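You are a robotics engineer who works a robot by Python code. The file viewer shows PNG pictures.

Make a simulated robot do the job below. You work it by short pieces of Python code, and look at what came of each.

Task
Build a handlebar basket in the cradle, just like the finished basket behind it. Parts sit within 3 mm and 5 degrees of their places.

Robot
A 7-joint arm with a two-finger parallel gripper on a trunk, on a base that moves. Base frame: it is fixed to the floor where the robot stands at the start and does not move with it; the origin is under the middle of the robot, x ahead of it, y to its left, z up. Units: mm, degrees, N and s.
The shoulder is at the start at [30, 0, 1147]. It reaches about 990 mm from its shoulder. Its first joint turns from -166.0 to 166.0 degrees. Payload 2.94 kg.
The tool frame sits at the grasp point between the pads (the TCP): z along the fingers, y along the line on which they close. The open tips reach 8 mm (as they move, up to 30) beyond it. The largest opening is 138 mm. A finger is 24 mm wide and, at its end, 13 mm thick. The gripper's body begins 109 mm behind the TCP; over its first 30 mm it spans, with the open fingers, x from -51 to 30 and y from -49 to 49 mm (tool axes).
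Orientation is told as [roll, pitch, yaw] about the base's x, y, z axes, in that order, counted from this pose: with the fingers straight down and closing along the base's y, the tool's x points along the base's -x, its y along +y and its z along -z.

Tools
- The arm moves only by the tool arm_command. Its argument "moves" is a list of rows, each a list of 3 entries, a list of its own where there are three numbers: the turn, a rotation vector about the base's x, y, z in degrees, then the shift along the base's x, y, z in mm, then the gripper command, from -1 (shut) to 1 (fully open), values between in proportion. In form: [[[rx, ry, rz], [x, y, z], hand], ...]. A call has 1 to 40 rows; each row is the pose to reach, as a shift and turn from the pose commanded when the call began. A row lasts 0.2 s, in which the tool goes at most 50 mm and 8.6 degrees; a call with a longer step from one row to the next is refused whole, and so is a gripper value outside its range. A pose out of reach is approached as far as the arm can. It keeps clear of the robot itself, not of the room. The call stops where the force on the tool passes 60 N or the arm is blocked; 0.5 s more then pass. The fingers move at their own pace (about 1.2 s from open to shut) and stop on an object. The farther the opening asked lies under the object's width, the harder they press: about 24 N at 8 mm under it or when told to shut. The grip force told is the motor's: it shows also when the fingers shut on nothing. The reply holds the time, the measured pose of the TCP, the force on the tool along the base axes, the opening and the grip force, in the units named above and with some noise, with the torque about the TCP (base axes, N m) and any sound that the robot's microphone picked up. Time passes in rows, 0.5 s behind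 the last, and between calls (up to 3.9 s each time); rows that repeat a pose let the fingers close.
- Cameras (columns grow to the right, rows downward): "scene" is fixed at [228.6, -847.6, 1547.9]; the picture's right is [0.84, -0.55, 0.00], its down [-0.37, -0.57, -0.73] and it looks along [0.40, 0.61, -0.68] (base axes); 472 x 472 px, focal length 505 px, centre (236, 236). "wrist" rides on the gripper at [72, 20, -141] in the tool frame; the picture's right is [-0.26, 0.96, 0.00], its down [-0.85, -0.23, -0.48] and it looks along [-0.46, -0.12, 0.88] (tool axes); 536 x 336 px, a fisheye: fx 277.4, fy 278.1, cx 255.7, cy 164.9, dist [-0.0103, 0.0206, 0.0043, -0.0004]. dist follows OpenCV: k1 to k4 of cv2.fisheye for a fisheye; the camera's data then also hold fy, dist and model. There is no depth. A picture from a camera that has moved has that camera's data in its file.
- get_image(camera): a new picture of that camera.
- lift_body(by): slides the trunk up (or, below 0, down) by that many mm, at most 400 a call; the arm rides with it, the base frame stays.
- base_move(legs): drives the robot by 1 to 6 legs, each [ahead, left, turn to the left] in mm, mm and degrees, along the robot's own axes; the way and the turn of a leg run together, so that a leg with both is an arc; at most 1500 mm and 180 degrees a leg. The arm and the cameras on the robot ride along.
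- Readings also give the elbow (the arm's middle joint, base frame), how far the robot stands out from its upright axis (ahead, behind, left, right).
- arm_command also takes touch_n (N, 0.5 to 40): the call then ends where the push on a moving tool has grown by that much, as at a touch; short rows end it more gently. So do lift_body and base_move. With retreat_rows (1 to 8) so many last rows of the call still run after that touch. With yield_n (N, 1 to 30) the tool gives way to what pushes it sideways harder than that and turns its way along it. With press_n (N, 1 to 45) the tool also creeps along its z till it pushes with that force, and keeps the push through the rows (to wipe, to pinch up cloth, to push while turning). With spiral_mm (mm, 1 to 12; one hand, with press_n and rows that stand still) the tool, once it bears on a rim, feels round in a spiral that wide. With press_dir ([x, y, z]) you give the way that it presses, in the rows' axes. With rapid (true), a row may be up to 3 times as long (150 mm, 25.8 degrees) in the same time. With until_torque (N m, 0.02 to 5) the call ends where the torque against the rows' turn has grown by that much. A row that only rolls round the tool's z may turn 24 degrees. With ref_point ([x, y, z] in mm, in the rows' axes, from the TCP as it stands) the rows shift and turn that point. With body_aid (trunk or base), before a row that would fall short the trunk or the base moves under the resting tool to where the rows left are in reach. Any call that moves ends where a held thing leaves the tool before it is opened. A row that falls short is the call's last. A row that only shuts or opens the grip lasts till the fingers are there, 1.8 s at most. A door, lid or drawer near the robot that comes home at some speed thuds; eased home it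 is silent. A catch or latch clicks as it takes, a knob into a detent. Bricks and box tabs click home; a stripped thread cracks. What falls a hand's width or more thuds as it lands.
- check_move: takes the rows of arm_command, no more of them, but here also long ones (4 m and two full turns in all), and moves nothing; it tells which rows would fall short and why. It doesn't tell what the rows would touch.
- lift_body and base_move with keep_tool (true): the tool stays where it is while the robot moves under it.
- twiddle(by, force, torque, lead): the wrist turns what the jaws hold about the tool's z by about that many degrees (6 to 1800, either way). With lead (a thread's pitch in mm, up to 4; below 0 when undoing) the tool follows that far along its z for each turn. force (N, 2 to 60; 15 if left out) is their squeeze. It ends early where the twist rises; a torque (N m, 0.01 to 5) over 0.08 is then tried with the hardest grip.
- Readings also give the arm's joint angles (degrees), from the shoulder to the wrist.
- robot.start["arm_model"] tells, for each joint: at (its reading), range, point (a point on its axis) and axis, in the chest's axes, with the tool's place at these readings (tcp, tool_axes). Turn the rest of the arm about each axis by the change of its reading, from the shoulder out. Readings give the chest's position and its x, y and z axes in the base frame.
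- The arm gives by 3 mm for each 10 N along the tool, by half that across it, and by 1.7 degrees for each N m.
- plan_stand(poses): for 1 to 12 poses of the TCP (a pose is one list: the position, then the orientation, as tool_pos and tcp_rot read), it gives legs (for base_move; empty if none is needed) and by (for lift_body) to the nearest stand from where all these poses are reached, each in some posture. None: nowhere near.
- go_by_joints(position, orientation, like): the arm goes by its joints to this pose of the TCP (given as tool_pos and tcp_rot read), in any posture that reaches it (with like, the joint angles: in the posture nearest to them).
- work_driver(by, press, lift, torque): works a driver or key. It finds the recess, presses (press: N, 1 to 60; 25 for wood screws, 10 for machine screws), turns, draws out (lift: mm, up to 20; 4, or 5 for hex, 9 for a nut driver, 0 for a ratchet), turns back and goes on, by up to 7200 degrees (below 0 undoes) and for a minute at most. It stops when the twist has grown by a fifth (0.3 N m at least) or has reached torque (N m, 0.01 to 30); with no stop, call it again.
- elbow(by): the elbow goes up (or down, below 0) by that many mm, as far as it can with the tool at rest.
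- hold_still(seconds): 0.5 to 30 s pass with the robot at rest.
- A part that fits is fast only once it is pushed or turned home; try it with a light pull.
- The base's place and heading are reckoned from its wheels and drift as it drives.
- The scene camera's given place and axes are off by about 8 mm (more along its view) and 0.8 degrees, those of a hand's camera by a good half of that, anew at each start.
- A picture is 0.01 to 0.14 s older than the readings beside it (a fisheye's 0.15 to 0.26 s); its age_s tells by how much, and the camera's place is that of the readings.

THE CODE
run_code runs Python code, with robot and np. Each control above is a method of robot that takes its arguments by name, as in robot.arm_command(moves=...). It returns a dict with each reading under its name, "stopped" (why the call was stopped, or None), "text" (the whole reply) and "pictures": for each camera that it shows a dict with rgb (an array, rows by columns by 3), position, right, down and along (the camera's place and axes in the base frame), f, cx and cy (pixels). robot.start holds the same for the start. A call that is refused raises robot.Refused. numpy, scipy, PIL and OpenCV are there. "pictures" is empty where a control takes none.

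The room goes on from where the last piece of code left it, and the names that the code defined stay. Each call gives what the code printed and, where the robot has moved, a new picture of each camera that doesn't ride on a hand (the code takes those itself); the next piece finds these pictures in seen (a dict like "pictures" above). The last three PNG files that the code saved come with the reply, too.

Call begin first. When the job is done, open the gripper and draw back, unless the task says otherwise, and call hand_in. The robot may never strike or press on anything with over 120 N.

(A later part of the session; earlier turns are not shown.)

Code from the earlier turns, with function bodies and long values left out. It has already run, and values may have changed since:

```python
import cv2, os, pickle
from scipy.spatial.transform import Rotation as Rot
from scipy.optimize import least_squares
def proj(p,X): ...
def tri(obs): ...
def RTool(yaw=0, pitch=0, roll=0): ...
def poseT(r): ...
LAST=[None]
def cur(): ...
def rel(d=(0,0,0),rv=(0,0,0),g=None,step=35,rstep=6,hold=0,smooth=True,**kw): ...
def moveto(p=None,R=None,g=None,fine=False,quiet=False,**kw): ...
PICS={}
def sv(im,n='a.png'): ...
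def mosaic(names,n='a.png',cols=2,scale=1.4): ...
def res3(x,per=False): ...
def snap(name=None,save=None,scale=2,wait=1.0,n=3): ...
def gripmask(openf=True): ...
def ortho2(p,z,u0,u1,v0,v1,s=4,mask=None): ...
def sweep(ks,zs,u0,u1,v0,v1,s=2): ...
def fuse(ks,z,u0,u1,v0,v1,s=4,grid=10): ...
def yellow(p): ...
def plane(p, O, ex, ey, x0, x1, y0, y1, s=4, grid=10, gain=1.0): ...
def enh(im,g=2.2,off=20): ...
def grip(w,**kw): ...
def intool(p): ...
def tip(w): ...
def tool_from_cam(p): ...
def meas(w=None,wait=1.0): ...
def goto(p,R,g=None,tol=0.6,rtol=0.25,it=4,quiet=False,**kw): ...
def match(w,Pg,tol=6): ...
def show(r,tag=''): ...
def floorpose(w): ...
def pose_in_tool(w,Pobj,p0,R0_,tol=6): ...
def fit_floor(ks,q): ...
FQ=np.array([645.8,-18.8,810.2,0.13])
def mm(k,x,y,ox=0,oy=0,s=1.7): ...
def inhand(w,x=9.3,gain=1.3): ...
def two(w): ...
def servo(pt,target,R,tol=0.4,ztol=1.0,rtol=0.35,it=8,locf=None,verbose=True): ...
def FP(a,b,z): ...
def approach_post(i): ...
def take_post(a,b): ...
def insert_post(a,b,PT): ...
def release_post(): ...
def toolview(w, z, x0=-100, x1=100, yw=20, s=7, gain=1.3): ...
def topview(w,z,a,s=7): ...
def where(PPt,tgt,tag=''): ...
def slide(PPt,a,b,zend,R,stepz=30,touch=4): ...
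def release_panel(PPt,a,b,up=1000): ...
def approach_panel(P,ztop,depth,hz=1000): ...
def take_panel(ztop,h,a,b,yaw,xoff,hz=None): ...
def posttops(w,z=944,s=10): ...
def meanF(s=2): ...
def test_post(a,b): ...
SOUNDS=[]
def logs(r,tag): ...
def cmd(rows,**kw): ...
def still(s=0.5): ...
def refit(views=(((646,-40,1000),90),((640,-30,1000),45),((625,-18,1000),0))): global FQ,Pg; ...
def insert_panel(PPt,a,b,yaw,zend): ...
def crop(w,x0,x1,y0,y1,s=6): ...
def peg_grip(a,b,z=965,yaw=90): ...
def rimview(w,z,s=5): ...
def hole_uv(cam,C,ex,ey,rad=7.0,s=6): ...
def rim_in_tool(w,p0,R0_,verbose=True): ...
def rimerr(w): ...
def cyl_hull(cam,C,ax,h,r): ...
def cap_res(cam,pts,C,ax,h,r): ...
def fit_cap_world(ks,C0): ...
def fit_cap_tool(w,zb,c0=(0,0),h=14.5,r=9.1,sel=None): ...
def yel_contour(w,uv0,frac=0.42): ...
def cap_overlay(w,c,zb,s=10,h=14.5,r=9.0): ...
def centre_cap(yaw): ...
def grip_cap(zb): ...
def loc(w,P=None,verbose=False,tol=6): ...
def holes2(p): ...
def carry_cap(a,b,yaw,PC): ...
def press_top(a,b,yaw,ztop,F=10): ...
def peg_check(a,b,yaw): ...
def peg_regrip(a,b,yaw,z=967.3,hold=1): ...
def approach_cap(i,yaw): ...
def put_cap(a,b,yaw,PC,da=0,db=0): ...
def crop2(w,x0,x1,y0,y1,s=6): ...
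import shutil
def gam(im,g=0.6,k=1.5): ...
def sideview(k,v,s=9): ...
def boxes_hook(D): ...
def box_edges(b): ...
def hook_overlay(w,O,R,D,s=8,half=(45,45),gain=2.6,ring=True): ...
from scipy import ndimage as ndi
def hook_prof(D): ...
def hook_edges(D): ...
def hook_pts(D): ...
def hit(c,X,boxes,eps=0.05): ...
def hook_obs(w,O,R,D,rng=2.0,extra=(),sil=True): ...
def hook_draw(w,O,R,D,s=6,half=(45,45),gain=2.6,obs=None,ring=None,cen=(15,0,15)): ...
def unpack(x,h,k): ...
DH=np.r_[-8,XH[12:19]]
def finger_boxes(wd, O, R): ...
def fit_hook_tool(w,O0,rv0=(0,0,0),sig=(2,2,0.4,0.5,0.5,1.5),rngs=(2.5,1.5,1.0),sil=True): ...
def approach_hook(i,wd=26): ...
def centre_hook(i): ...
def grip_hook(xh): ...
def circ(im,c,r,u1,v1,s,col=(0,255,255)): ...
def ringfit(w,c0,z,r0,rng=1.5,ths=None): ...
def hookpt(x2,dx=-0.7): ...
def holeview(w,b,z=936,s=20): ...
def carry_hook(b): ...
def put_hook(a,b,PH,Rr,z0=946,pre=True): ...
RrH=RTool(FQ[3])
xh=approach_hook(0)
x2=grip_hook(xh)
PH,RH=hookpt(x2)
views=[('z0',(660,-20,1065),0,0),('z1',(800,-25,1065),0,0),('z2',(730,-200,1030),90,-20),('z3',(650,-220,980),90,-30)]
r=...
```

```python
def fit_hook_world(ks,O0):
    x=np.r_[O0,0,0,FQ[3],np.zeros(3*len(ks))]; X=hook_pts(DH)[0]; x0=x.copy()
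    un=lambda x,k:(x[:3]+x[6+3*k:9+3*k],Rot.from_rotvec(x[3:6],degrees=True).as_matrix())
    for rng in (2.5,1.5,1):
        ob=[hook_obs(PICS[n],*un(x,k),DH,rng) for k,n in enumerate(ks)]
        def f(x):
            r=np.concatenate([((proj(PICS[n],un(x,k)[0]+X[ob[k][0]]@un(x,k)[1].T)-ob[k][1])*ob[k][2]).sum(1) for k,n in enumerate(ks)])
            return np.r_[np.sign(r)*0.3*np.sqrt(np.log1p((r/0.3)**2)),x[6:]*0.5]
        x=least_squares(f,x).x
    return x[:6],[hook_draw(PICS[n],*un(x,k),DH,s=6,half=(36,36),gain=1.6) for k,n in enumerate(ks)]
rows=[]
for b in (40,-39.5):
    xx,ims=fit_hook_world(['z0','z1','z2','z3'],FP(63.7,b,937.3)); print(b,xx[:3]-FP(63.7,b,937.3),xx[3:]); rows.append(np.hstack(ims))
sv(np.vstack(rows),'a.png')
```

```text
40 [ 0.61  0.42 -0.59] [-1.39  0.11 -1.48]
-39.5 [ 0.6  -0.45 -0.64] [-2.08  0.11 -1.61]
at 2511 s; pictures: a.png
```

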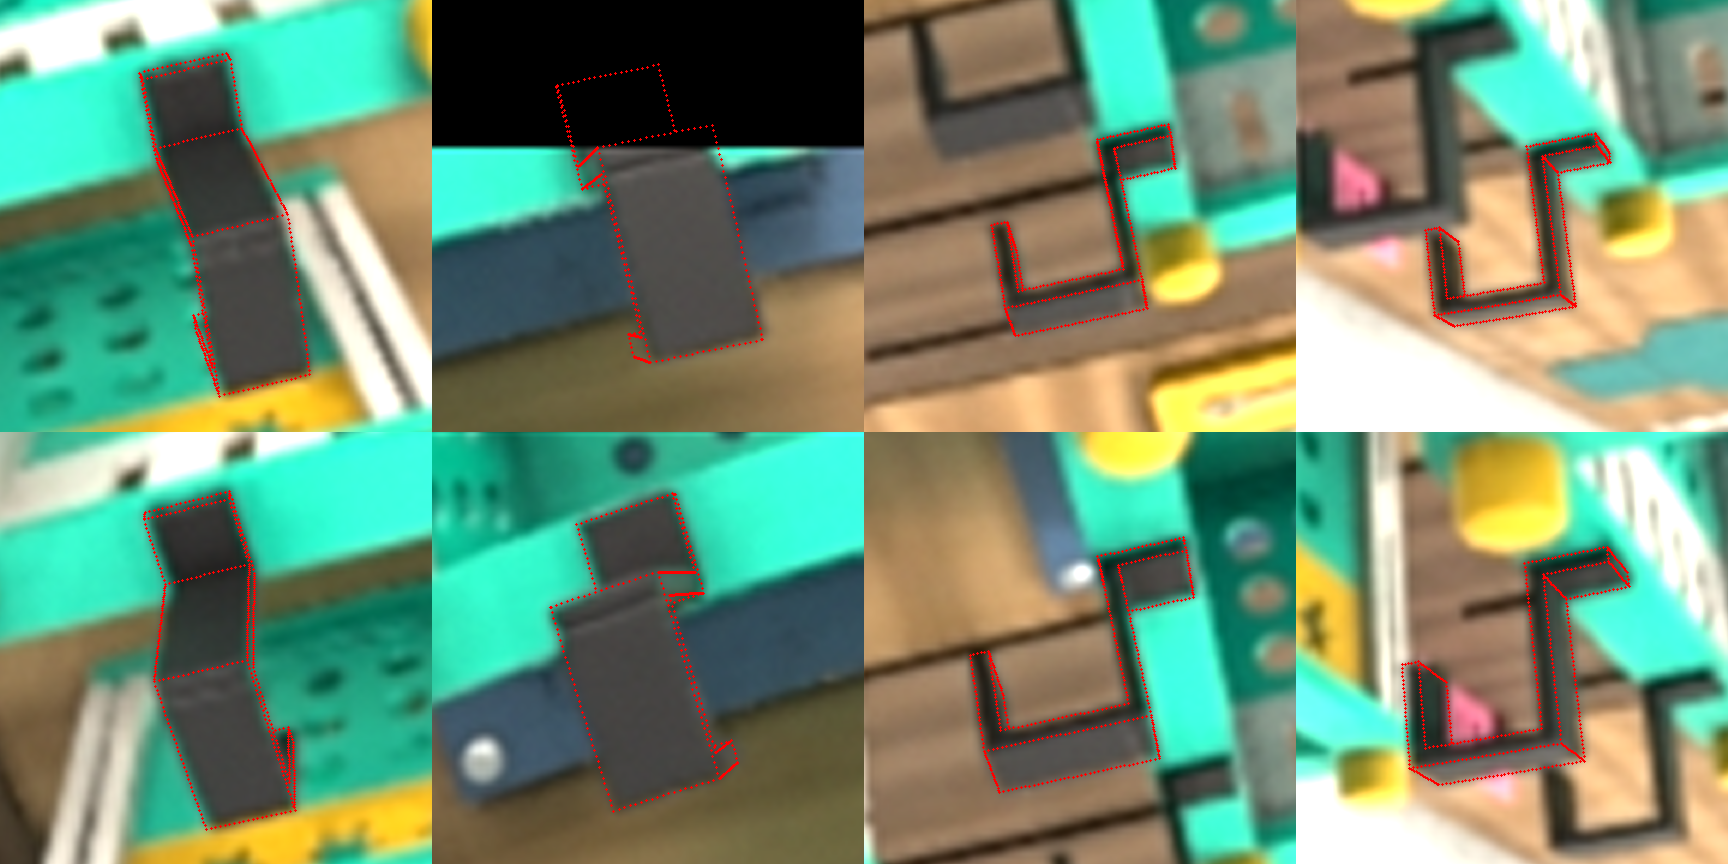

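```python
moveto((650,-220,1030),RTool(90),quiet=True)
moveto((620,-200,1030),RTool(0),g=-1,quiet=True)
Rr=RTool(-100+FQ[3]); TIP=np.array([0,0,27.1])
moveto(FP(-60,-90,1030),Rr,quiet=True)
w=servo(TIP,FP(-60,-90,975),Rr,it=4,tol=0.6)
def lb(by,**kw):
    r=robot.lift_body(by=float(by),**kw); LAST[0]=r; logs(r,'lift'); return r
for by in (-3,-1,-0.5,-0.5,1,2):
    try:
        r=lb(by); show(r)
    except robot.Refused as e: print('refused',by,e); continue
    w=snap(n=1); p,R=loc(w); print(by,p+R@TIP-FP(-60,-90,0),r['joint angles'])
print(r['text'])
```

```text
servo 0 e [  0.21  -1.7  -28.15] er [0.02 0.23 0.04]
 servo 4 e [-0.09 -0.05 -0.41] er [ 0.02  0.15 -0.05]
 t 2530.4 p [ 588.5 -109.4  999.4] rpy [  0.2   0.  -99.5] F [ 0.2  0.1 -1.1] M [ 0.   -0.01 -0.03] w 0.0 gf 18.7  | 
-3 [ -0.09   0.12 972.95] [19.9, 1.5, 11.1, 136.4, -0.4, 41.9, 91.0]
 t 2531.8 p [ 587.6 -108.4  998.7] rpy [  0.2   0.  -99.4] F [ 1.6 -0.7 -0.2] M [ 0.02 -0.01  0.01] w 0.0 gf 18.2  | 
-1 [ -0.08   0.25 971.66] [20.9, 1.1, 12.1, 136.3, -0.4, 42.4, 91.0]
 t 2533.5 p [ 587.3 -109.4  997.1] rpy [  0.2   0.  -99.5] F [ 0.3  0.2 -0.7] M [-0.04 -0.05  0.  ] w 0.0 gf 18.8  | 
-0.5 [ -0.11   0.24 970.52] [20.9, 1.4, 12.0, 136.4, -0.4, 42.1, 91.0]
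 t 2535.0 p [ 587.2 -109.4  997.2] rpy [  0.2   0.  -99.5] F [-0.8  0.6 -0.4] M [-0.01  0.01  0.  ] w 0.0 gf 19.1  | 
-0.5 [ -0.12   0.21 970.52] [20.9, 1.4, 12.0, 136.4, -0.4, 42.1, 91.0]
 t 2536.6 p [ 586.3 -108.3  999.3] rpy [  0.2   0.  -99.5] F [-0.3  0.2 -0.1] M [0.   0.   0.01] w 0.0 gf 17.8  | 
1 [ -0.04   0.18 971.65] [20.9, 1.2, 12.0, 136.3, -0.4, 42.3, 91.0]
 t 2538.2 p [ 586.8 -109.  1000.8] rpy [  0.3   0.  -99.5] F [ 0.6  0.1 -0.2] M [ 0.    0.02 -0.01] w 0.0 gf 18.5  | 
2 [ -0.02   0.19 974.14] [20.9, 0.9, 12.0, 136.2, -0.3, 42.7, 90.9]
t: 2538.2
tool_pos: [534.0, -266.5, 1000.8]
tcp_rot: [0.3, 0.0, -115.5]
ft_force: [0.6, -0.1, -0.2]
wrist_torque: [0.01, 0.02, -0.01]
width: 0.0
gripper_force: 18.5
joint angles: [20.9, 0.9, 12.0, 136.2, -0.3, 42.7, 90.9]
elbow: [295.6, -155.7, 1504.6]
trunk travel left (down, up): [-368.0, 86.0]
robot x, y, heading: [228.4, -125.6, -16.1]
stands out: [382.0, 283.0, 283.0, 283.0]
chest position: [229.4, -130.0, 1147.0]
chest axes: [[0.9613, -0.2755, 0.0001], [0.2755, 0.9613, 0.0], [-0.0001, 0.0001, 1.0]]
at 2539 s; pictures: scene
```

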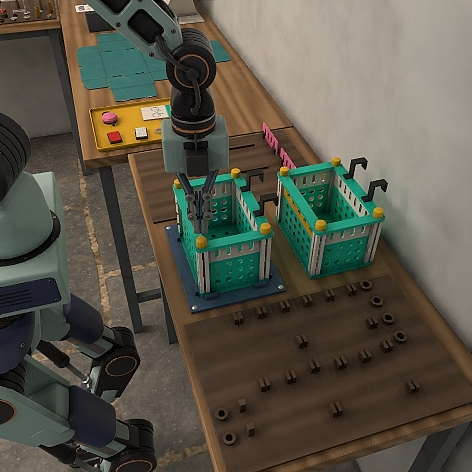

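```python
def press2(a,b,yaw,ztop,F=7,pre=True,step=0.8):
    Rr=RTool(yaw+FQ[3])
    if pre: w=servo(TIP,FP(a,b,ztop+5),Rr,it=5,tol=0.7,verbose=False)
    n0=len(SOUNDS); r=lb(-2)
    for i in range(16):
        r=lb(-step); f=meanF(1); print('   ',i,poseT(LAST[0])[0].round(1),f)
        if f[2]>F or np.abs(f[:2]).max()>2.5: break
    w=snap(n=1); p,R=loc(w); print('tip',p+R@TIP-FP(a,b,0))
    r=lb(6); print(meanF(0.5))
    r=rel((0,0,12),step=6)
    print('sounds',SOUNDS[n0:])
press2(-60,-90,-100,951.5)
```

```text
0 [ 587.4 -108.9  979. ] [-0.16 -0.   -0.06]
    1 [ 587.4 -108.9  979. ] [-0.16  0.2   0.08]
    2 [ 587.2 -110.1  978.6] [ 0.02 -0.07 -0.05]
    3 [ 586.3 -109.1  977.2] [0.06 0.52 0.2 ]
    4 [ 586.4 -109.1  977.2] [0.07 0.02 0.26]
    5 [ 586.3 -109.1  977. ] [-0.11  0.04  2.24]
    6 [ 586.4 -109.1  976.9] [-1.08 -0.28  5.39]
    7 [ 586.4 -109.2  976.8] [-1.19 -0.28  8.54]
tip [ -0.08  -0.3  950.54]
[ 0.32 -0.07  0.3 ]
sounds []
at 2560 s; pictures: scene
```

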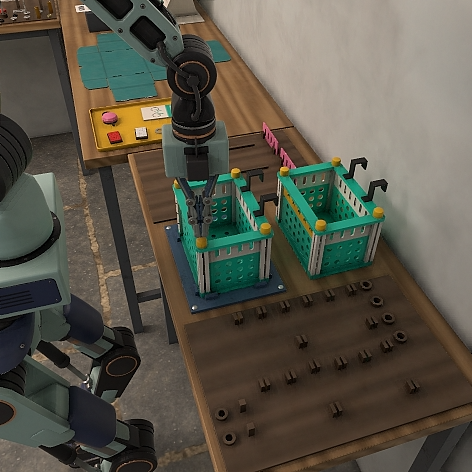

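```python
def hop(a,b,yaw,z=1030):
    p0,R_=cur(); moveto((p0[0],p0[1],z),R_,step=25,quiet=True)
    moveto(FP(a,b,z),RTool(yaw+FQ[3]),step=30,quiet=True)
hop(60,-90,-30); press2(60,-90,-30,950.5)
hop(60,90,30); press2(60,90,30,950.5)
```

```text
0 [ 708.7 -109.   980.5] [ 0.19 -0.15 -0.15]
    1 [ 707.8 -106.7  980.2] [-0.02  0.1  -0.01]
    2 [ 709.  -106.7  979.1] [-0.19  0.14  0.19]
    3 [ 708.2 -107.6  976.8] [0.38 0.32 1.63]
    4 [ 708.2 -107.6  976.8] [0.08 0.02 2.75]
    5 [ 708.2 -107.6  976.7] [-0.06  0.21  5.45]
    6 [ 708.2 -107.6  976.6] [-0.32 -0.09  7.24]
tip [  0.47   0.57 950.71]
[0.3  0.26 0.18]
sounds []
    0 [707.3  73.2 979.5] [-0.12 -0.3   0.  ]
    1 [706.3  73.6 980.2] [-0.02  0.   -0.1 ]
    2 [706.3  73.6 980.2] [ 0.07 -0.06 -0.02]
    3 [705.6  71.7 979. ] [0.17 0.1  0.02]
    4 [705.6  71.8 978.8] [0.16 0.08 2.05]
    5 [705.6  71.8 978.7] [-0.17  0.3   5.03]
    6 [705.6  71.8 978.7] [ 0.08 -0.26  4.92]
    7 [705.6  71.8 978.6] [-0.26 -0.15  7.4 ]
tip [ -0.1    0.66 950.75]
[ 0.29 -0.42  0.02]
sounds []
at 2612 s; pictures: scene
```

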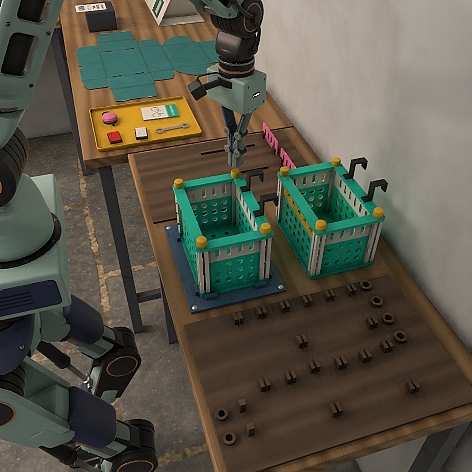

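```python
hop(-60,90,100); press2(-60,90,100,950.5)
hop(0,40,50); hop(70,-39.5,0)
w=snap('hz','a.png'); loc(w,verbose=True)
```

```text
0 [585.9  70.7 980. ] [-0.15 -0.17 -0.27]
    1 [585.9  71.1 979.7] [0.12 0.14 0.12]
    2 [585.9  72.  977.4] [0.12 0.14 0.62]
    3 [585.8  72.1 977.3] [-0.12 -0.33  2.64]
    4 [585.8  72.1 977.2] [ 0.42 -0.56  6.13]
    5 [585.8  72.2 977.2] [-0.1  -0.52  5.98]
    6 [585.8  72.2 977.1] [-0.13 -0.65  8.81]
tip [ -0.19   0.09 950.27]
[-0.42 -0.33 -0.12]
sounds []
loc n 14 dx [-0.38 -0.36  0.07 -0.02  0.02 -0.06] rms 0.08220077118568844 area 0.84
at 2644 s; pictures: scene, a.png
```

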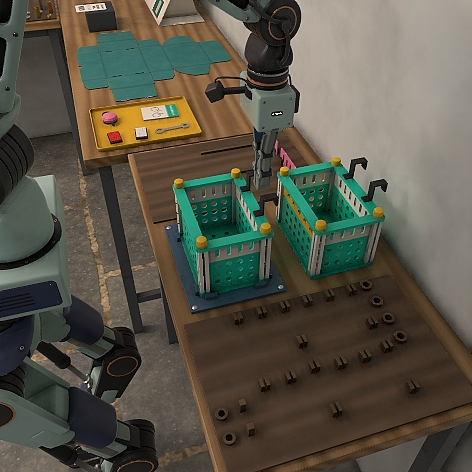

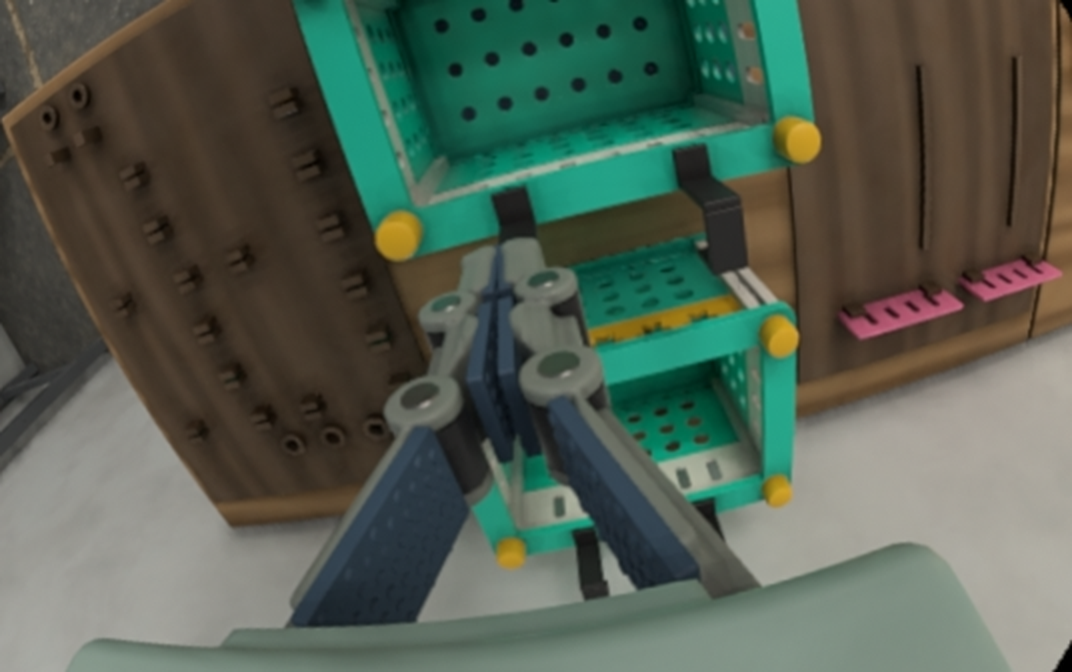

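```python
def press_foot(b,F=7):
    hop(50,b,0)
    Rr=RTool(FQ[3])
    servo(TIP,FP(51,b,985),Rr,it=3,tol=0.7,verbose=False)
    r=rel((0,0,-35),step=5,touch_n=2); show(r)
    if r['stopped']: return
    press2(53,b,0,939.5,F)
    rel((-2,0,35),step=8)
press_foot(-39.5)
press_foot(40)
```

```text
t 2652.3 p [699.1 -56.6 977.2] rpy [-0.1  0.2  0.3] F [-0.2  0.  -0.4] M [-0.02  0.05  0.01] w 0.0 gf 18.1  | 
    0 [700.5 -56.6 968.6] [-0.14 -0.19  0.2 ]
   !!! 2657.6 lift heard: snap
    1 [699.8 -56.5 968.4] [0.01 0.02 0.1 ]
    2 [699.8 -56.5 968.2] [-0.01 -0.05  2.35]
    3 [699.8 -56.5 968.2] [ 0.03 -0.13  2.14]
    4 [699.8 -56.5 968.2] [-0.46  0.2   4.91]
   !!! 2663.7 lift heard: snap
    5 [699.7 -56.5 968.1] [-0.47 -0.07  7.75]
tip [ -0.32  -0.03 940.62]
[ 0.05  0.2  -0.09]
sounds [(2657.6, 'lift', 'heard: snap'), (2663.7, 'lift', 'heard: snap')]
 t 2678.0 p [696.9  22.5 977.9] rpy [-0.1 -0.1  0.6] F [1.3 0.7 0.1] M [-0.03  0.01  0.  ] w 0.0 gf 18.7  | 
    0 [699.7  21.9 968.1] [ 0.15  0.13 -0.1 ]
    1 [699.7  21.9 968.1] [ 0.06 -0.12  0.09]
    2 [699.7  21.9 967.9] [ 0.13 -0.13  2.64]
    3 [699.6  22.  967.9] [ 0.15 -0.12  5.09]
    4 [699.8  21.9 967.8] [-0.49  0.2   7.58]
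tip [  0.18   0.53 940.38]
[ 0.26 -0.39  0.03]
sounds []
at 2694 s; pictures: scene
```

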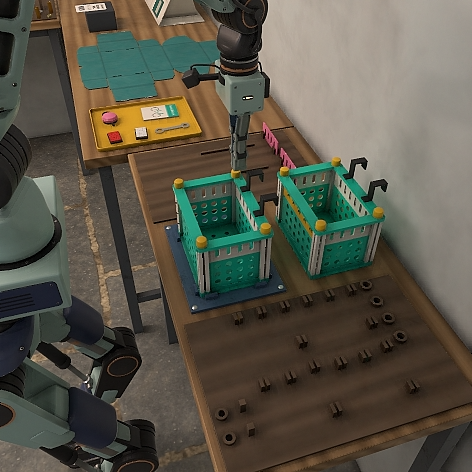

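```python
def press_rim(a,b,yaw,F=12):
    hop(a,b,yaw)
    Rr=RTool(yaw+FQ[3])
    servo(TIP,FP(a,b,962),Rr,it=3,tol=0.7,verbose=False)
    r=rel((0,0,-15),step=5,touch_n=2)
    if r['stopped']: show(r); return
    press2(a,b,yaw,936.5,F)
    rel((0,0,15),step=8)
press_rim(30,90,90)
press_rim(-30,90,90)
```

```text
0 [677.6  71.7 967. ] [ 0.07 -0.03  0.15]
    1 [675.7  72.1 964.1] [-0.07 -0.13  0.1 ]
    2 [676.3  71.9 962.2] [ 0.23 -0.03  0.04]
    3 [676.3  71.9 962.2] [-0.05 -0.    0.02]
    4 [676.4  71.9 962.2] [-0.39  0.02  2.78]
    5 [676.4  71.9 962.1] [-0.54 -0.32  5.22]
    6 [676.5  71.9 962.1] [-1.11 -0.56  7.92]
    7 [676.6  72.  962.1] [-1.22 -0.5  10.25]
    8 [676.6  72.  962.1] [-1.39 -0.62 10.  ]
   !!! 2723.0 lift heard: snap
    9 [676.8  72.  962.1] [-1.41 -0.75 12.8 ]
tip [  0.38  -0.21 936.36]
[0.03 0.07 0.12]
sounds [(2723.0, 'lift', 'heard: snap')]
    0 [615.1  71.7 966. ] [ 0.02 -0.19  0.21]
    1 [617.   71.9 964.1] [-0.09  0.19  0.09]
    2 [616.8  71.4 963.8] [ 0.   -0.01  0.05]
    3 [615.1  72.9 963. ] [ 0.27 -0.04  0.77]
    4 [615.1  72.9 963. ] [-0.2  -0.46  2.76]
    5 [615.1  72.9 962.9] [-0.42 -0.46  6.12]
    6 [615.1  73.  962.9] [-0.36 -1.04  8.36]
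    7 [615.2  73.1 962.9] [-0.43 -1.11  8.22]
    8 [615.2  73.2 962.9] [-0.37 -1.55 11.35]
    9 [615.2  73.2 962.9] [-0.85 -1.61 13.74]
tip [ -0.5   -0.6  936.35]
[-0.    0.01 -0.13]
sounds []
at 2759 s; pictures: scene
```

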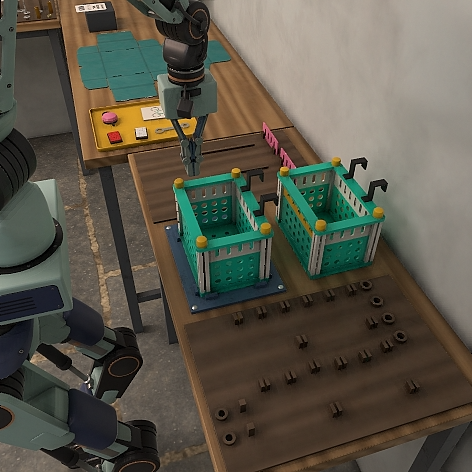

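```python
hop(0,0,0)
press_rim(-30,-90,-90,13)
press_rim(30,-90,-90,13)
```

```text
0 [ 616.6 -108.2  964.7] [ 0.09 -0.02  0.03]
    1 [ 616.7 -108.2  964.3] [-0.24  0.05  0.23]
    2 [ 618.1 -108.1  964.8] [0.18 0.11 0.22]
    3 [ 618.1 -108.1  964.5] [0.16 0.02 2.32]
    4 [ 618.1 -108.1  964.5] [ 0.3  -0.39  3.27]
   !!! 2786.7 lift heard: snap
    5 [ 618.3 -108.2  964.5] [-0.44  0.22  5.59]
    6 [ 618.4 -108.1  964.5] [-0.86  0.38  8.37]
    7 [ 618.4 -108.2  964.5] [-1.18  0.39 11.02]
    8 [ 618.5 -108.2  964.5] [-1.14  0.27 10.85]
    9 [ 618.5 -108.2  964.5] [-1.28  0.38 13.1 ]
tip [ -0.56   0.27 936.48]
[-0.28 -0.17  0.27]
sounds [(2786.7, 'lift', 'heard: snap')]
    0 [ 677.8 -107.1  966.2] [-0.    0.05 -0.16]
    1 [ 678.2 -107.3  964.6] [-0.    0.16 -0.27]
    2 [ 678.9 -108.2  963.5] [ 0.19  0.03 -0.03]
    3 [ 678.9 -108.2  963.5] [ 0.26 -0.03 -0.04]
    4 [ 678.9 -108.2  963.5] [-0.28 -0.24  2.66]
    5 [ 678.9 -108.2  963.4] [-0.2  -0.21  4.96]
    6 [ 678.9 -108.2  963.4] [-0.63 -0.17  7.49]
    7 [ 679.  -108.1  963.4] [-1.05 -0.04  9.97]
    8 [ 679.  -108.1  963.4] [-0.81 -0.13  9.77]
    9 [ 679.  -108.2  963.4] [-0.98 -0.02 12.29]
    10 [ 679.  -108.2  963.4] [-1.52 -0.03 15.11]
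tip [ -0.18   0.04 936.28]
[0.24 0.11 0.25]
sounds []
at 2832 s; pictures: scene
```

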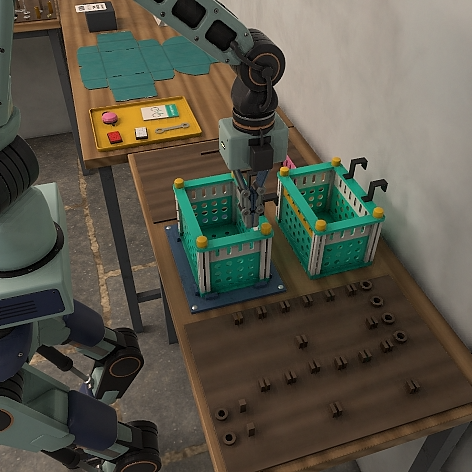

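```python
import re
txt=' '.join(s[2] for s in SOUNDS); print('pops',txt.count('pop'),'snaps',txt.count('snap'))
p0,R_=cur(); moveto((p0[0],p0[1],1050),R_,quiet=True)
moveto((640,-60,1050),RTool(-45),g=1.0,quiet=True)
views=[('y0',(650,190,1040),-90,0),('y1',(650,190,960),-90,-25),('y2',(850,170,960),-90,-25)]
for n,P,y,pt in views:
    r=moveto(P,RTool(y,pt),g=1.0,quiet=True,step=25)
    if r['stopped']: break
    snap(n); print(n,LAST[0]['joint angles'])
moveto((700,190,1050),RTool(-90),quiet=True)
moveto((600,60,1050),RTool(-30),quiet=True)
views2=[('y3',(535,-20,1010),0,0)]
for n,P,y,pt in views2:
    r=moveto(P,RTool(y,pt),g=1.0,quiet=True,step=25)
    if r['stopped']: break
    snap(n); print(n,LAST[0]['joint angles'])
mosaic(['y0','y1','y2','y3'],'a.png',cols=2,scale=1.7)
```

```text
pops 17 snaps 23
y0 [3.6, 19.3, 46.3, 106.4, -16.4, 60.7, 139.1]
y1 [-20.2, 37.5, 34.2, 96.9, -35.9, 76.2, 158.9]
y2 [-20.1, 59.3, 27.1, 52.5, -42.6, 90.4, 134.9]
y3 [-32.6, -12.4, -20.4, 141.5, -5.7, 50.4, 16.6]
at 2855 s; pictures: scene, a.png
```

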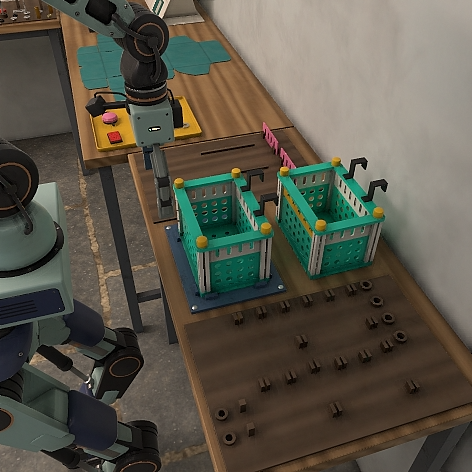

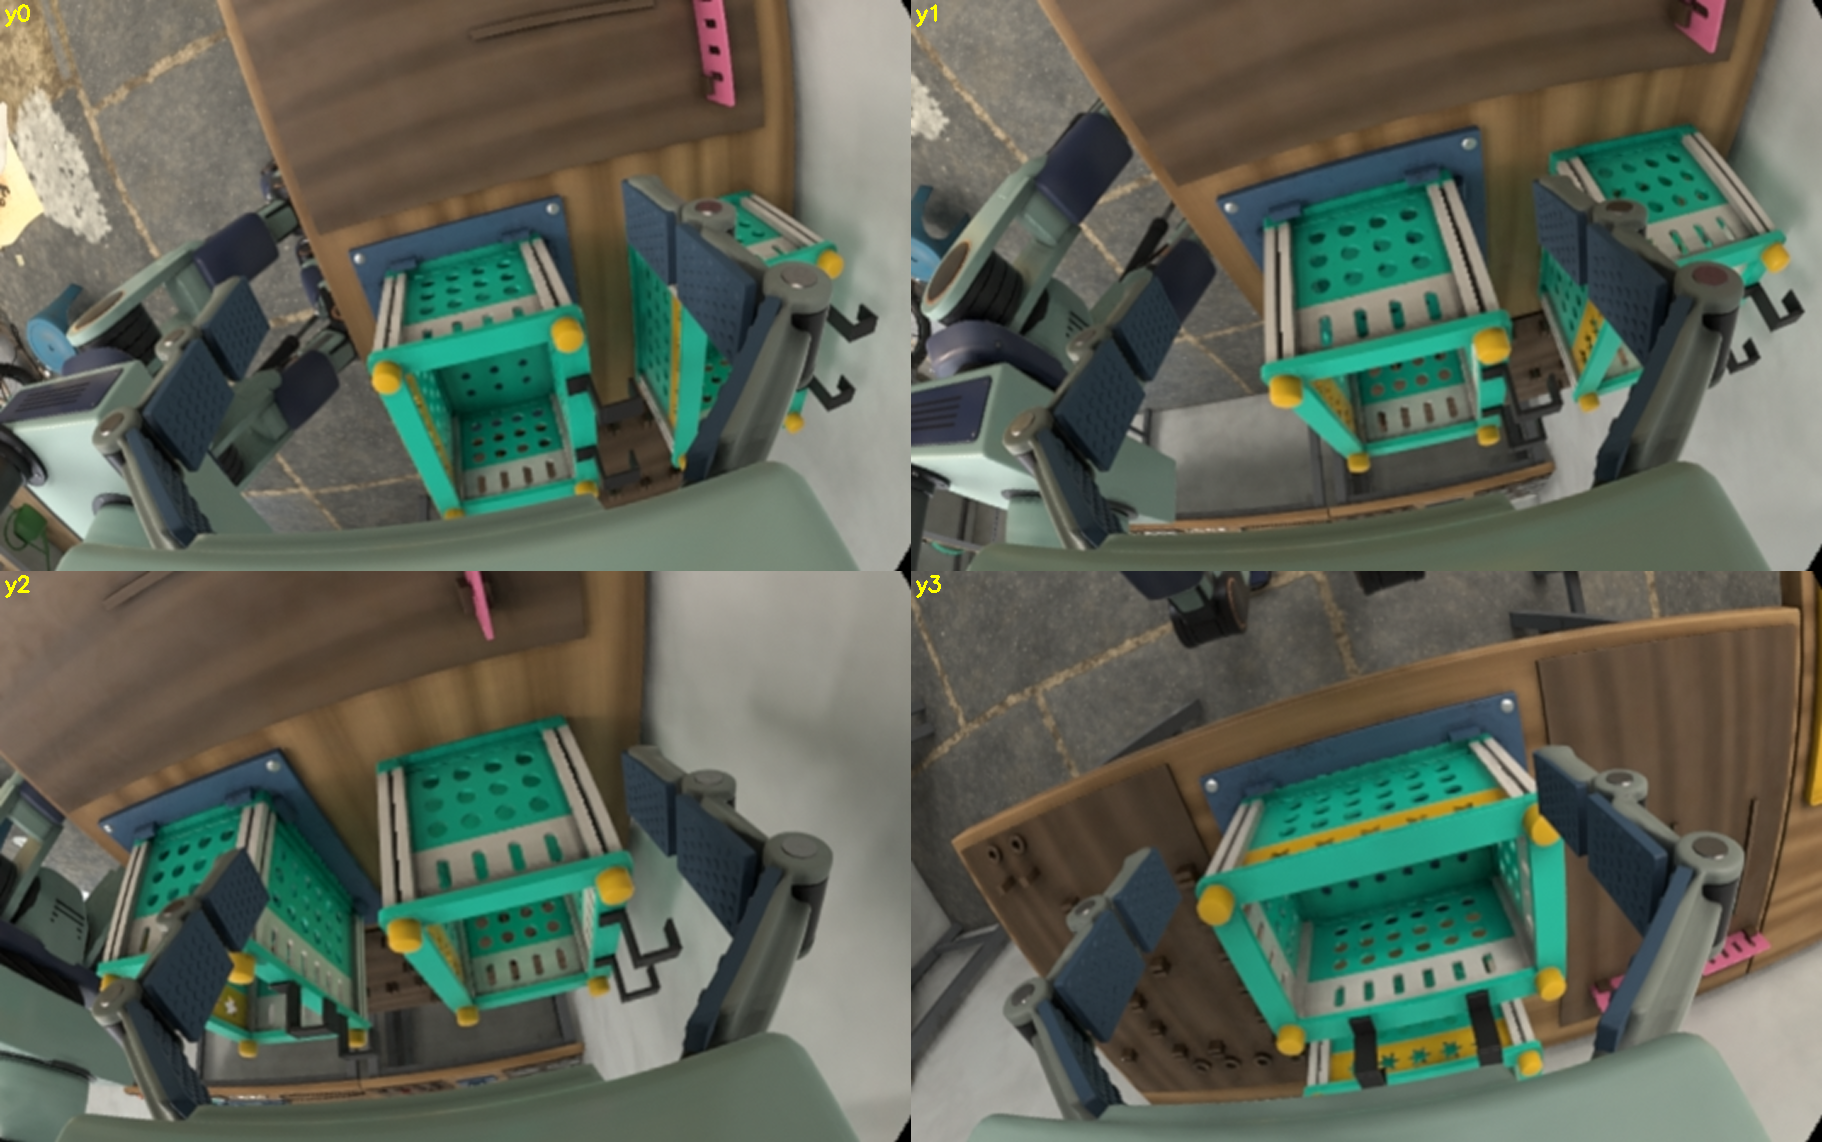

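```python
def capc(names,guess):
    obs=[]
    for n in names:
        w=PICS[n]; uv=proj(w,guess); im=w['rgb'].astype(float)
        m=((im[...,0]-im[...,2])>70)&(im[...,0]>im[...,1]*1.1)&((im[...,1]-im[...,2])>45)
        lab,k=ndi.label(m); yy,xx=np.mgrid[:336,:536]
        d=np.hypot(xx-uv[0],yy-uv[1]); d[~m]=1e9; j=np.unravel_index(d.argmin(),d.shape)
        if d[j]>8: continue
        mm=lab==lab[j]
        if mm.sum()>900: continue
        obs.append((w,np.array([xx[mm].mean(),yy[mm].mean()])))
    X,e=tri(obs); return X,len(obs),np.abs(e).max()
mine=[];mod=[]
for a,b in ((-60,90),(60,90),(60,-90),(-60,-90)):
    X,n,e=capc(['z0','z2','z3','y0','y1'],FP(a,b,944)); print('mine',a,b,X-FP(a,b,0),n,e); mine.append(X)
    X,n,e=capc(['z0','z1','z2','y2'],np.array([870+a,-29+b,936.])); print('model',X,n,e); mod.append(X)
mod=np.array(mod); mine=np.array(mine); Cm=mod.mean(0); ey=(mod[0]+mod[1]-mod[2]-mod[3]); ey[2]=0; ey/=np.linalg.norm(ey); ex=np.array([ey[1],-ey[0],0]); print(Cm,ey)
exm=FP(1,0,0)-FP(0,0,0); eym=FP(0,1,0)-FP(0,0,0); Cz=mine.mean(0)
A=plane(PICS['y1'],Cz+eym*91.5,-exm,(0,0,1),-110,85,-150,45,4)
B=plane(PICS['y2'],Cm+ey*91.5,-ex,(0,0,1),-110,85,-150,45,4)
sv(np.hstack([A,B]),'a.png')
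A=plane(PICS['z0'],Cz+[0,0,-7],-eym,exm,-110,110,-85,120,3.6)
B=plane(PICS['z1'],Cm+[0,0,-7],-ey,ex,-110,110,-85,120,3.6)
sv(np.hstack([A,B]),'b.png')
```

```text
mine -60 90 [ -0.12   1.17 945.46] 4 1.7
model [807.39  59.65 937.59] 4 1.6
mine 60 90 [ -0.21   1.85 945.81] 5 1.9
model [928.26  61.33 936.91] 4 1.0
mine 60 -90 [  0.53   0.2  943.5 ] 5 1.2
model [ 930.12 -119.56  937.12] 4 0.7
mine -60 -90 [ -1.15  -2.   941.45] 5 4.5
model [ 810.26 -121.48  937.03] 4 1.3
[869.01 -30.02 937.16] [-0.01  1.    0.  ]
at 2855 s; pictures: a.png, b.png
```

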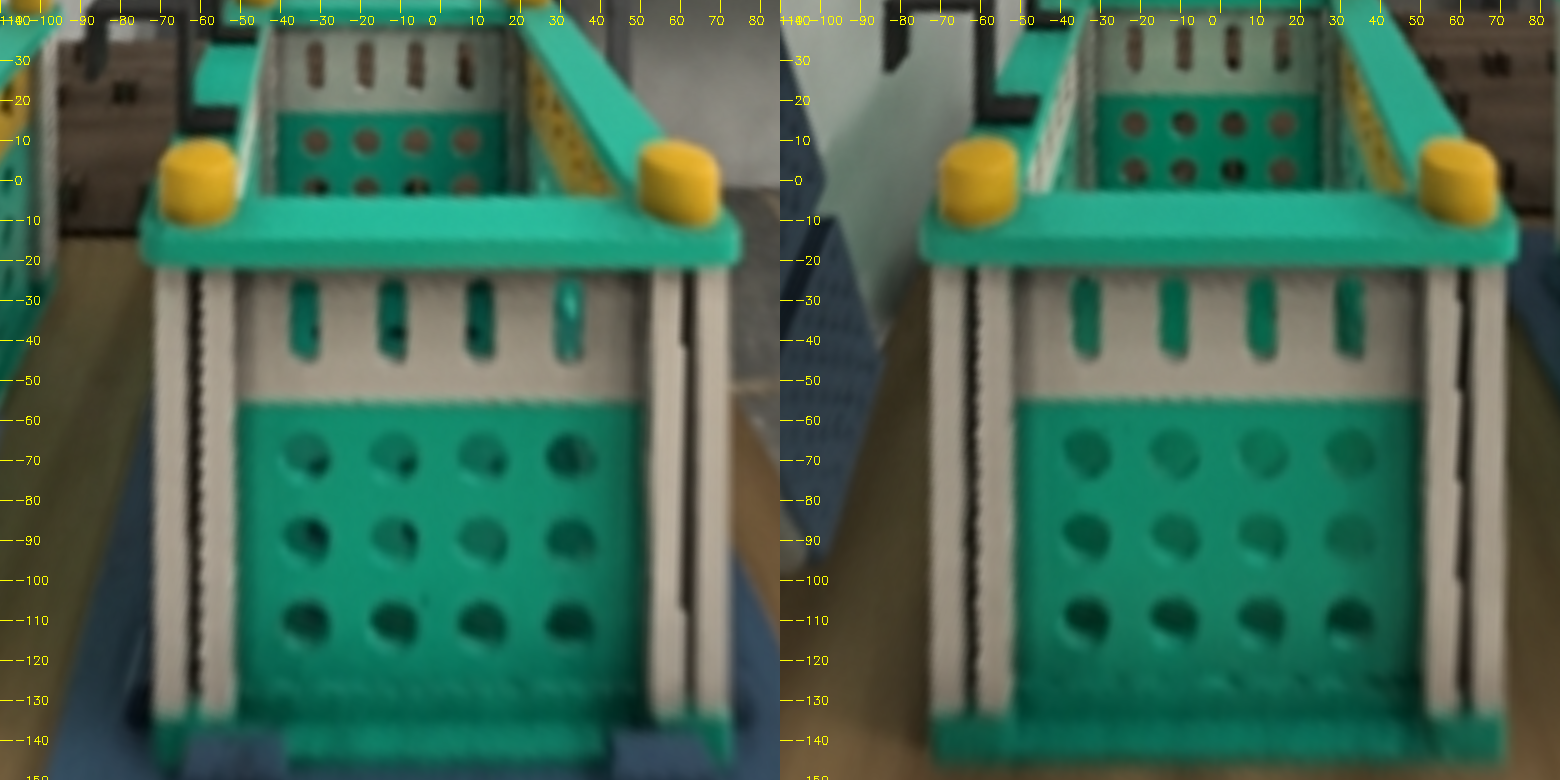

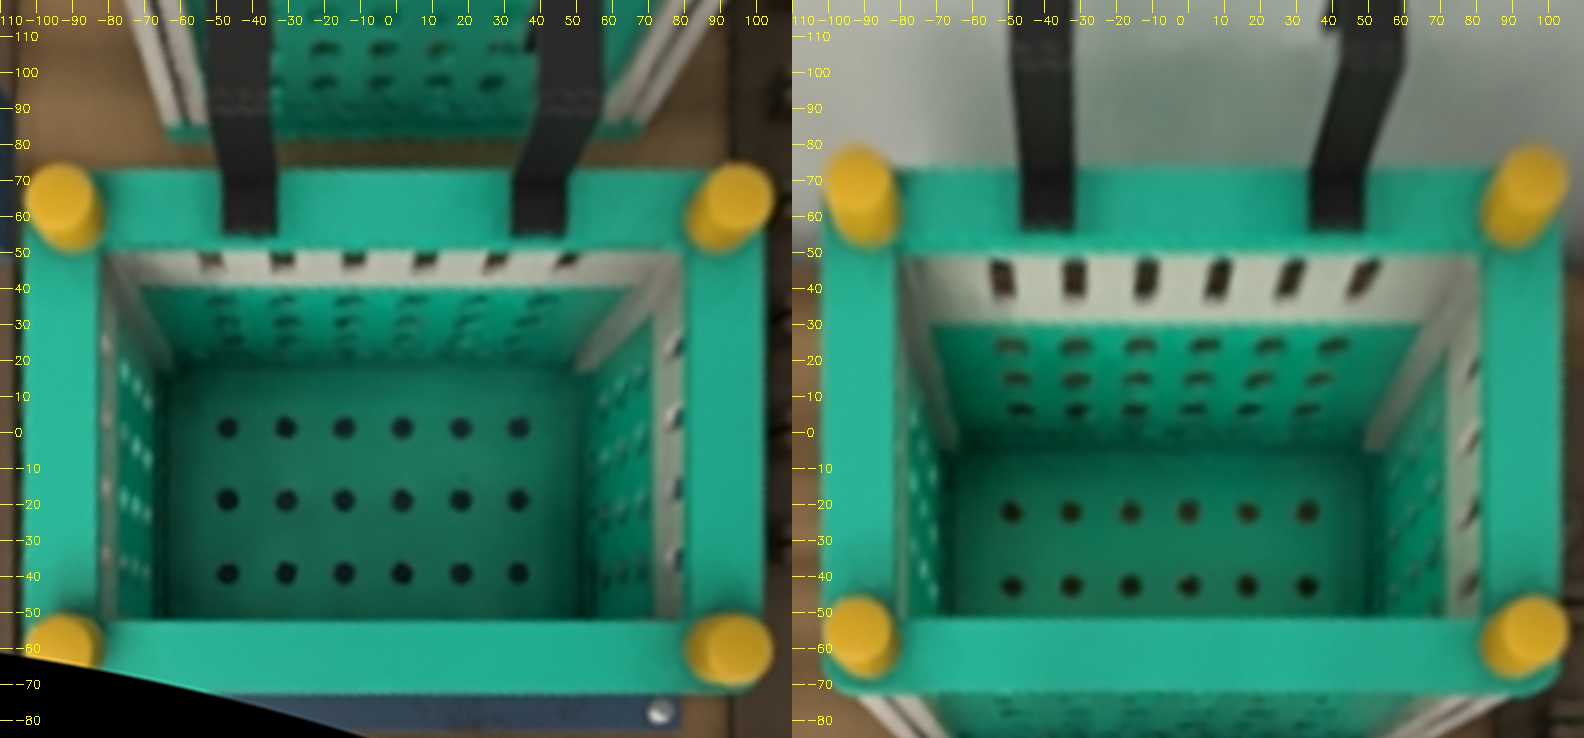

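```python
moveto((540,-150,1030),RTool(20),quiet=True)
r=moveto((520,-170,985),RTool(35,-15),quiet=True,step=20); show(r); snap('y4',n=4)
ims=[plane(PICS['y4'],Cz-exm*61.5,-eym,(0,0,1),-110,110,-150,20,3.6),plane(PICS['y3'],Cm-ex*61.5,-ey,(0,0,1),-110,110,-150,20,3.6),plane(PICS['z0'],Cm-ex*61.5,-ey,(0,0,1),-110,110,-150,20,3.6),plane(PICS['z3'],Cz-eym*91.5,exm,(0,0,1),-110,110,-150,20,3.6)]
sv(np.vstack([np.hstack(ims[:2]),np.hstack(ims[2:])]),'a.png')
moveto((540,-170,1060),RTool(20),quiet=True)
r=moveto((560,120,1130),RTool(0),g=1.0); r=still(3); show(r)
print(SOUNDS[-3:])
```

```text
t 2858.2 p [ 524.8 -168.6  989.2] rpy [  0.4 -13.2  33.3] F [-0.9  0.2 -0.1] M [ 0.01  0.   -0.03] w 138.2 gf 0.1  | out of reach, approached as far as the arm can: row 5 (row 5: joint 4 at its end (1 is at the shoulder); short by 8.0 mm and 3.0 degrees)
 t 2863.4 p [ 556.8  120.7 1127. ] rpy [ 0.2  0.1 -0. ] F [-0.2 -0.4 -0.1] M [-0.02  0.03 -0.04] w 138.2 gf 0.1  | 
 t 2866.4 p [ 557.   120.7 1127. ] rpy [0.3 0.1 0.1] F [ 0.3 -0.2  0.4] M [-0.03  0.03  0.  ] w 138.2 gf 0.1  | meanF [ 0.   0.  -0.1]
[(2663.7, 'lift', 'heard: snap'), (2723.0, 'lift', 'heard: snap'), (2786.7, 'lift', 'heard: snap')]
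at 2866 s; pictures: scene, a.png
```

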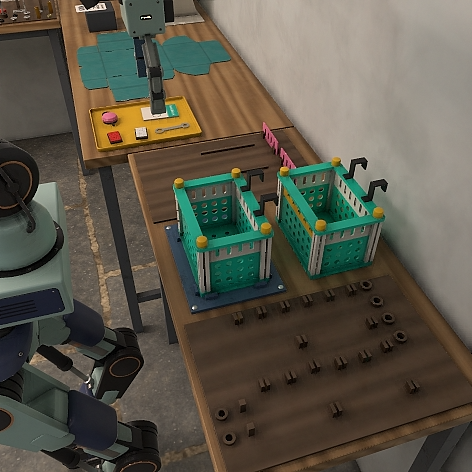

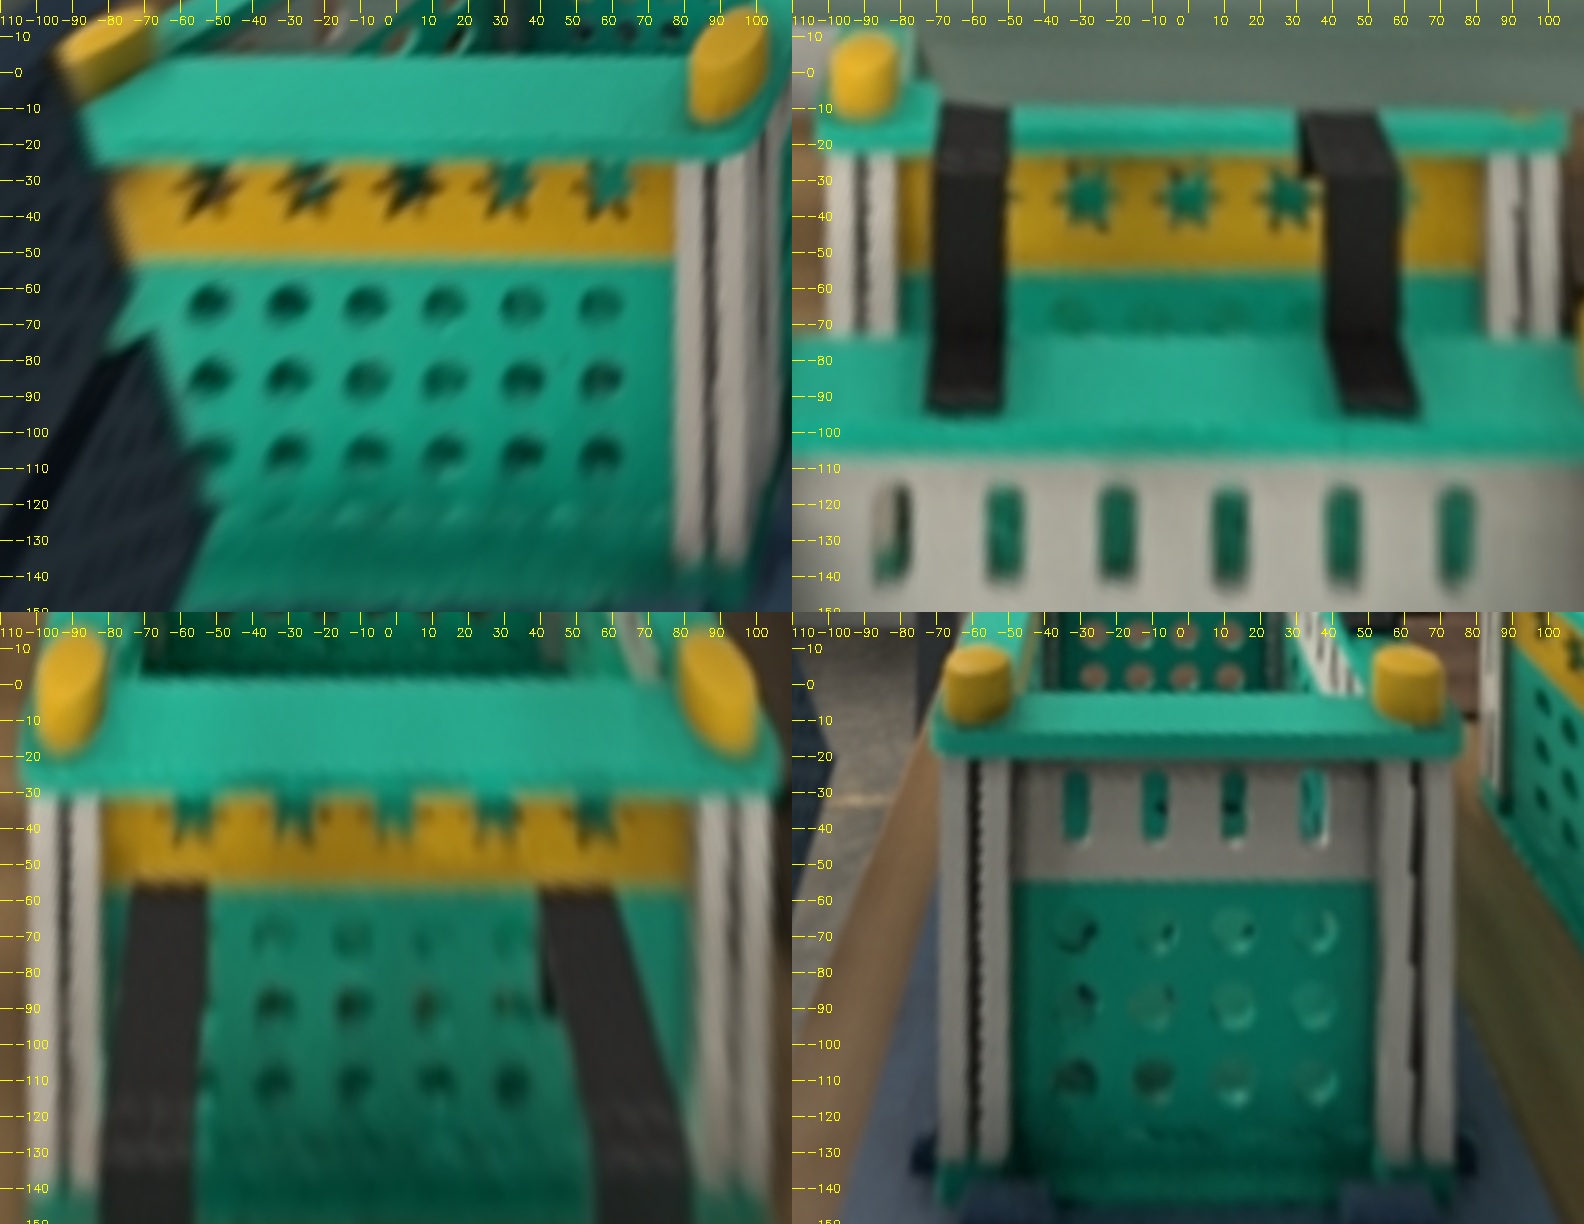

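```python
moveto((640,0,1060),RTool(45),quiet=True)
res={}
def wall(w,which,s=5):
    O,e={'F':(FP(-58.5,0,0),eym),'B':(FP(58.5,0,0),-eym),'L':(FP(0,88.5,0),exm),'R':(FP(0,-88.5,0),-exm)}[which]
    im=plane(w['loc'],O,e,(0,0,1),-85,85,800,935,s,gain=1.2); cv2.putText(im,which,(60,60),0,1,(255,0,0),2); return im
ims=[]
for n,P,y,wh in (('x0',(640,0,1025),90,'L'),('x1',(625,-5,1025),135,'F'),('x2',(620,-30,1025),150,'F')):
    r=moveto(P,RTool(y),quiet=True); w=snap(n); loc(w,verbose=True); print(LAST[0]['joint angles']); ims.append(wall(w,wh))
moveto((640,-20,1040),RTool(70),quiet=True)
r=moveto((665,-35,1025),RTool(0),quiet=True); w=snap('x3'); loc(w,verbose=True); ims.append(wall(w,'B'))
sv(np.vstack([np.hstack(ims[:2]),np.hstack(ims[2:])]),'a.png')
```

```text
loc n 18 dx [-0.86 -0.21 -0.26 -0.02  0.04 -0.11] rms 0.0904450524220341 area 0.81
[-24.6, 4.0, -15.2, 123.0, 1.4, 53.2, -81.4]
loc n 17 dx [-1.44 -0.94 -0.02 -0.02  0.04 -0.07] rms 0.088149520269962 area 0.81
[-22.6, 1.5, -13.0, 125.9, 0.0, 52.5, -125.1]
loc n 18 dx [-1.83  0.04 -0.54 -0.03  0.03  0.04] rms 0.07511319293027305 area 0.82
[-20.0, 0.6, -14.5, 126.9, 0.2, 52.7, -144.6]
loc n 18 dx [-0.41 -0.42 -1.09 -0.01  0.02 -0.05] rms 0.0895185704095226 area 0.81
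at 2887 s; pictures: scene, a.png
```

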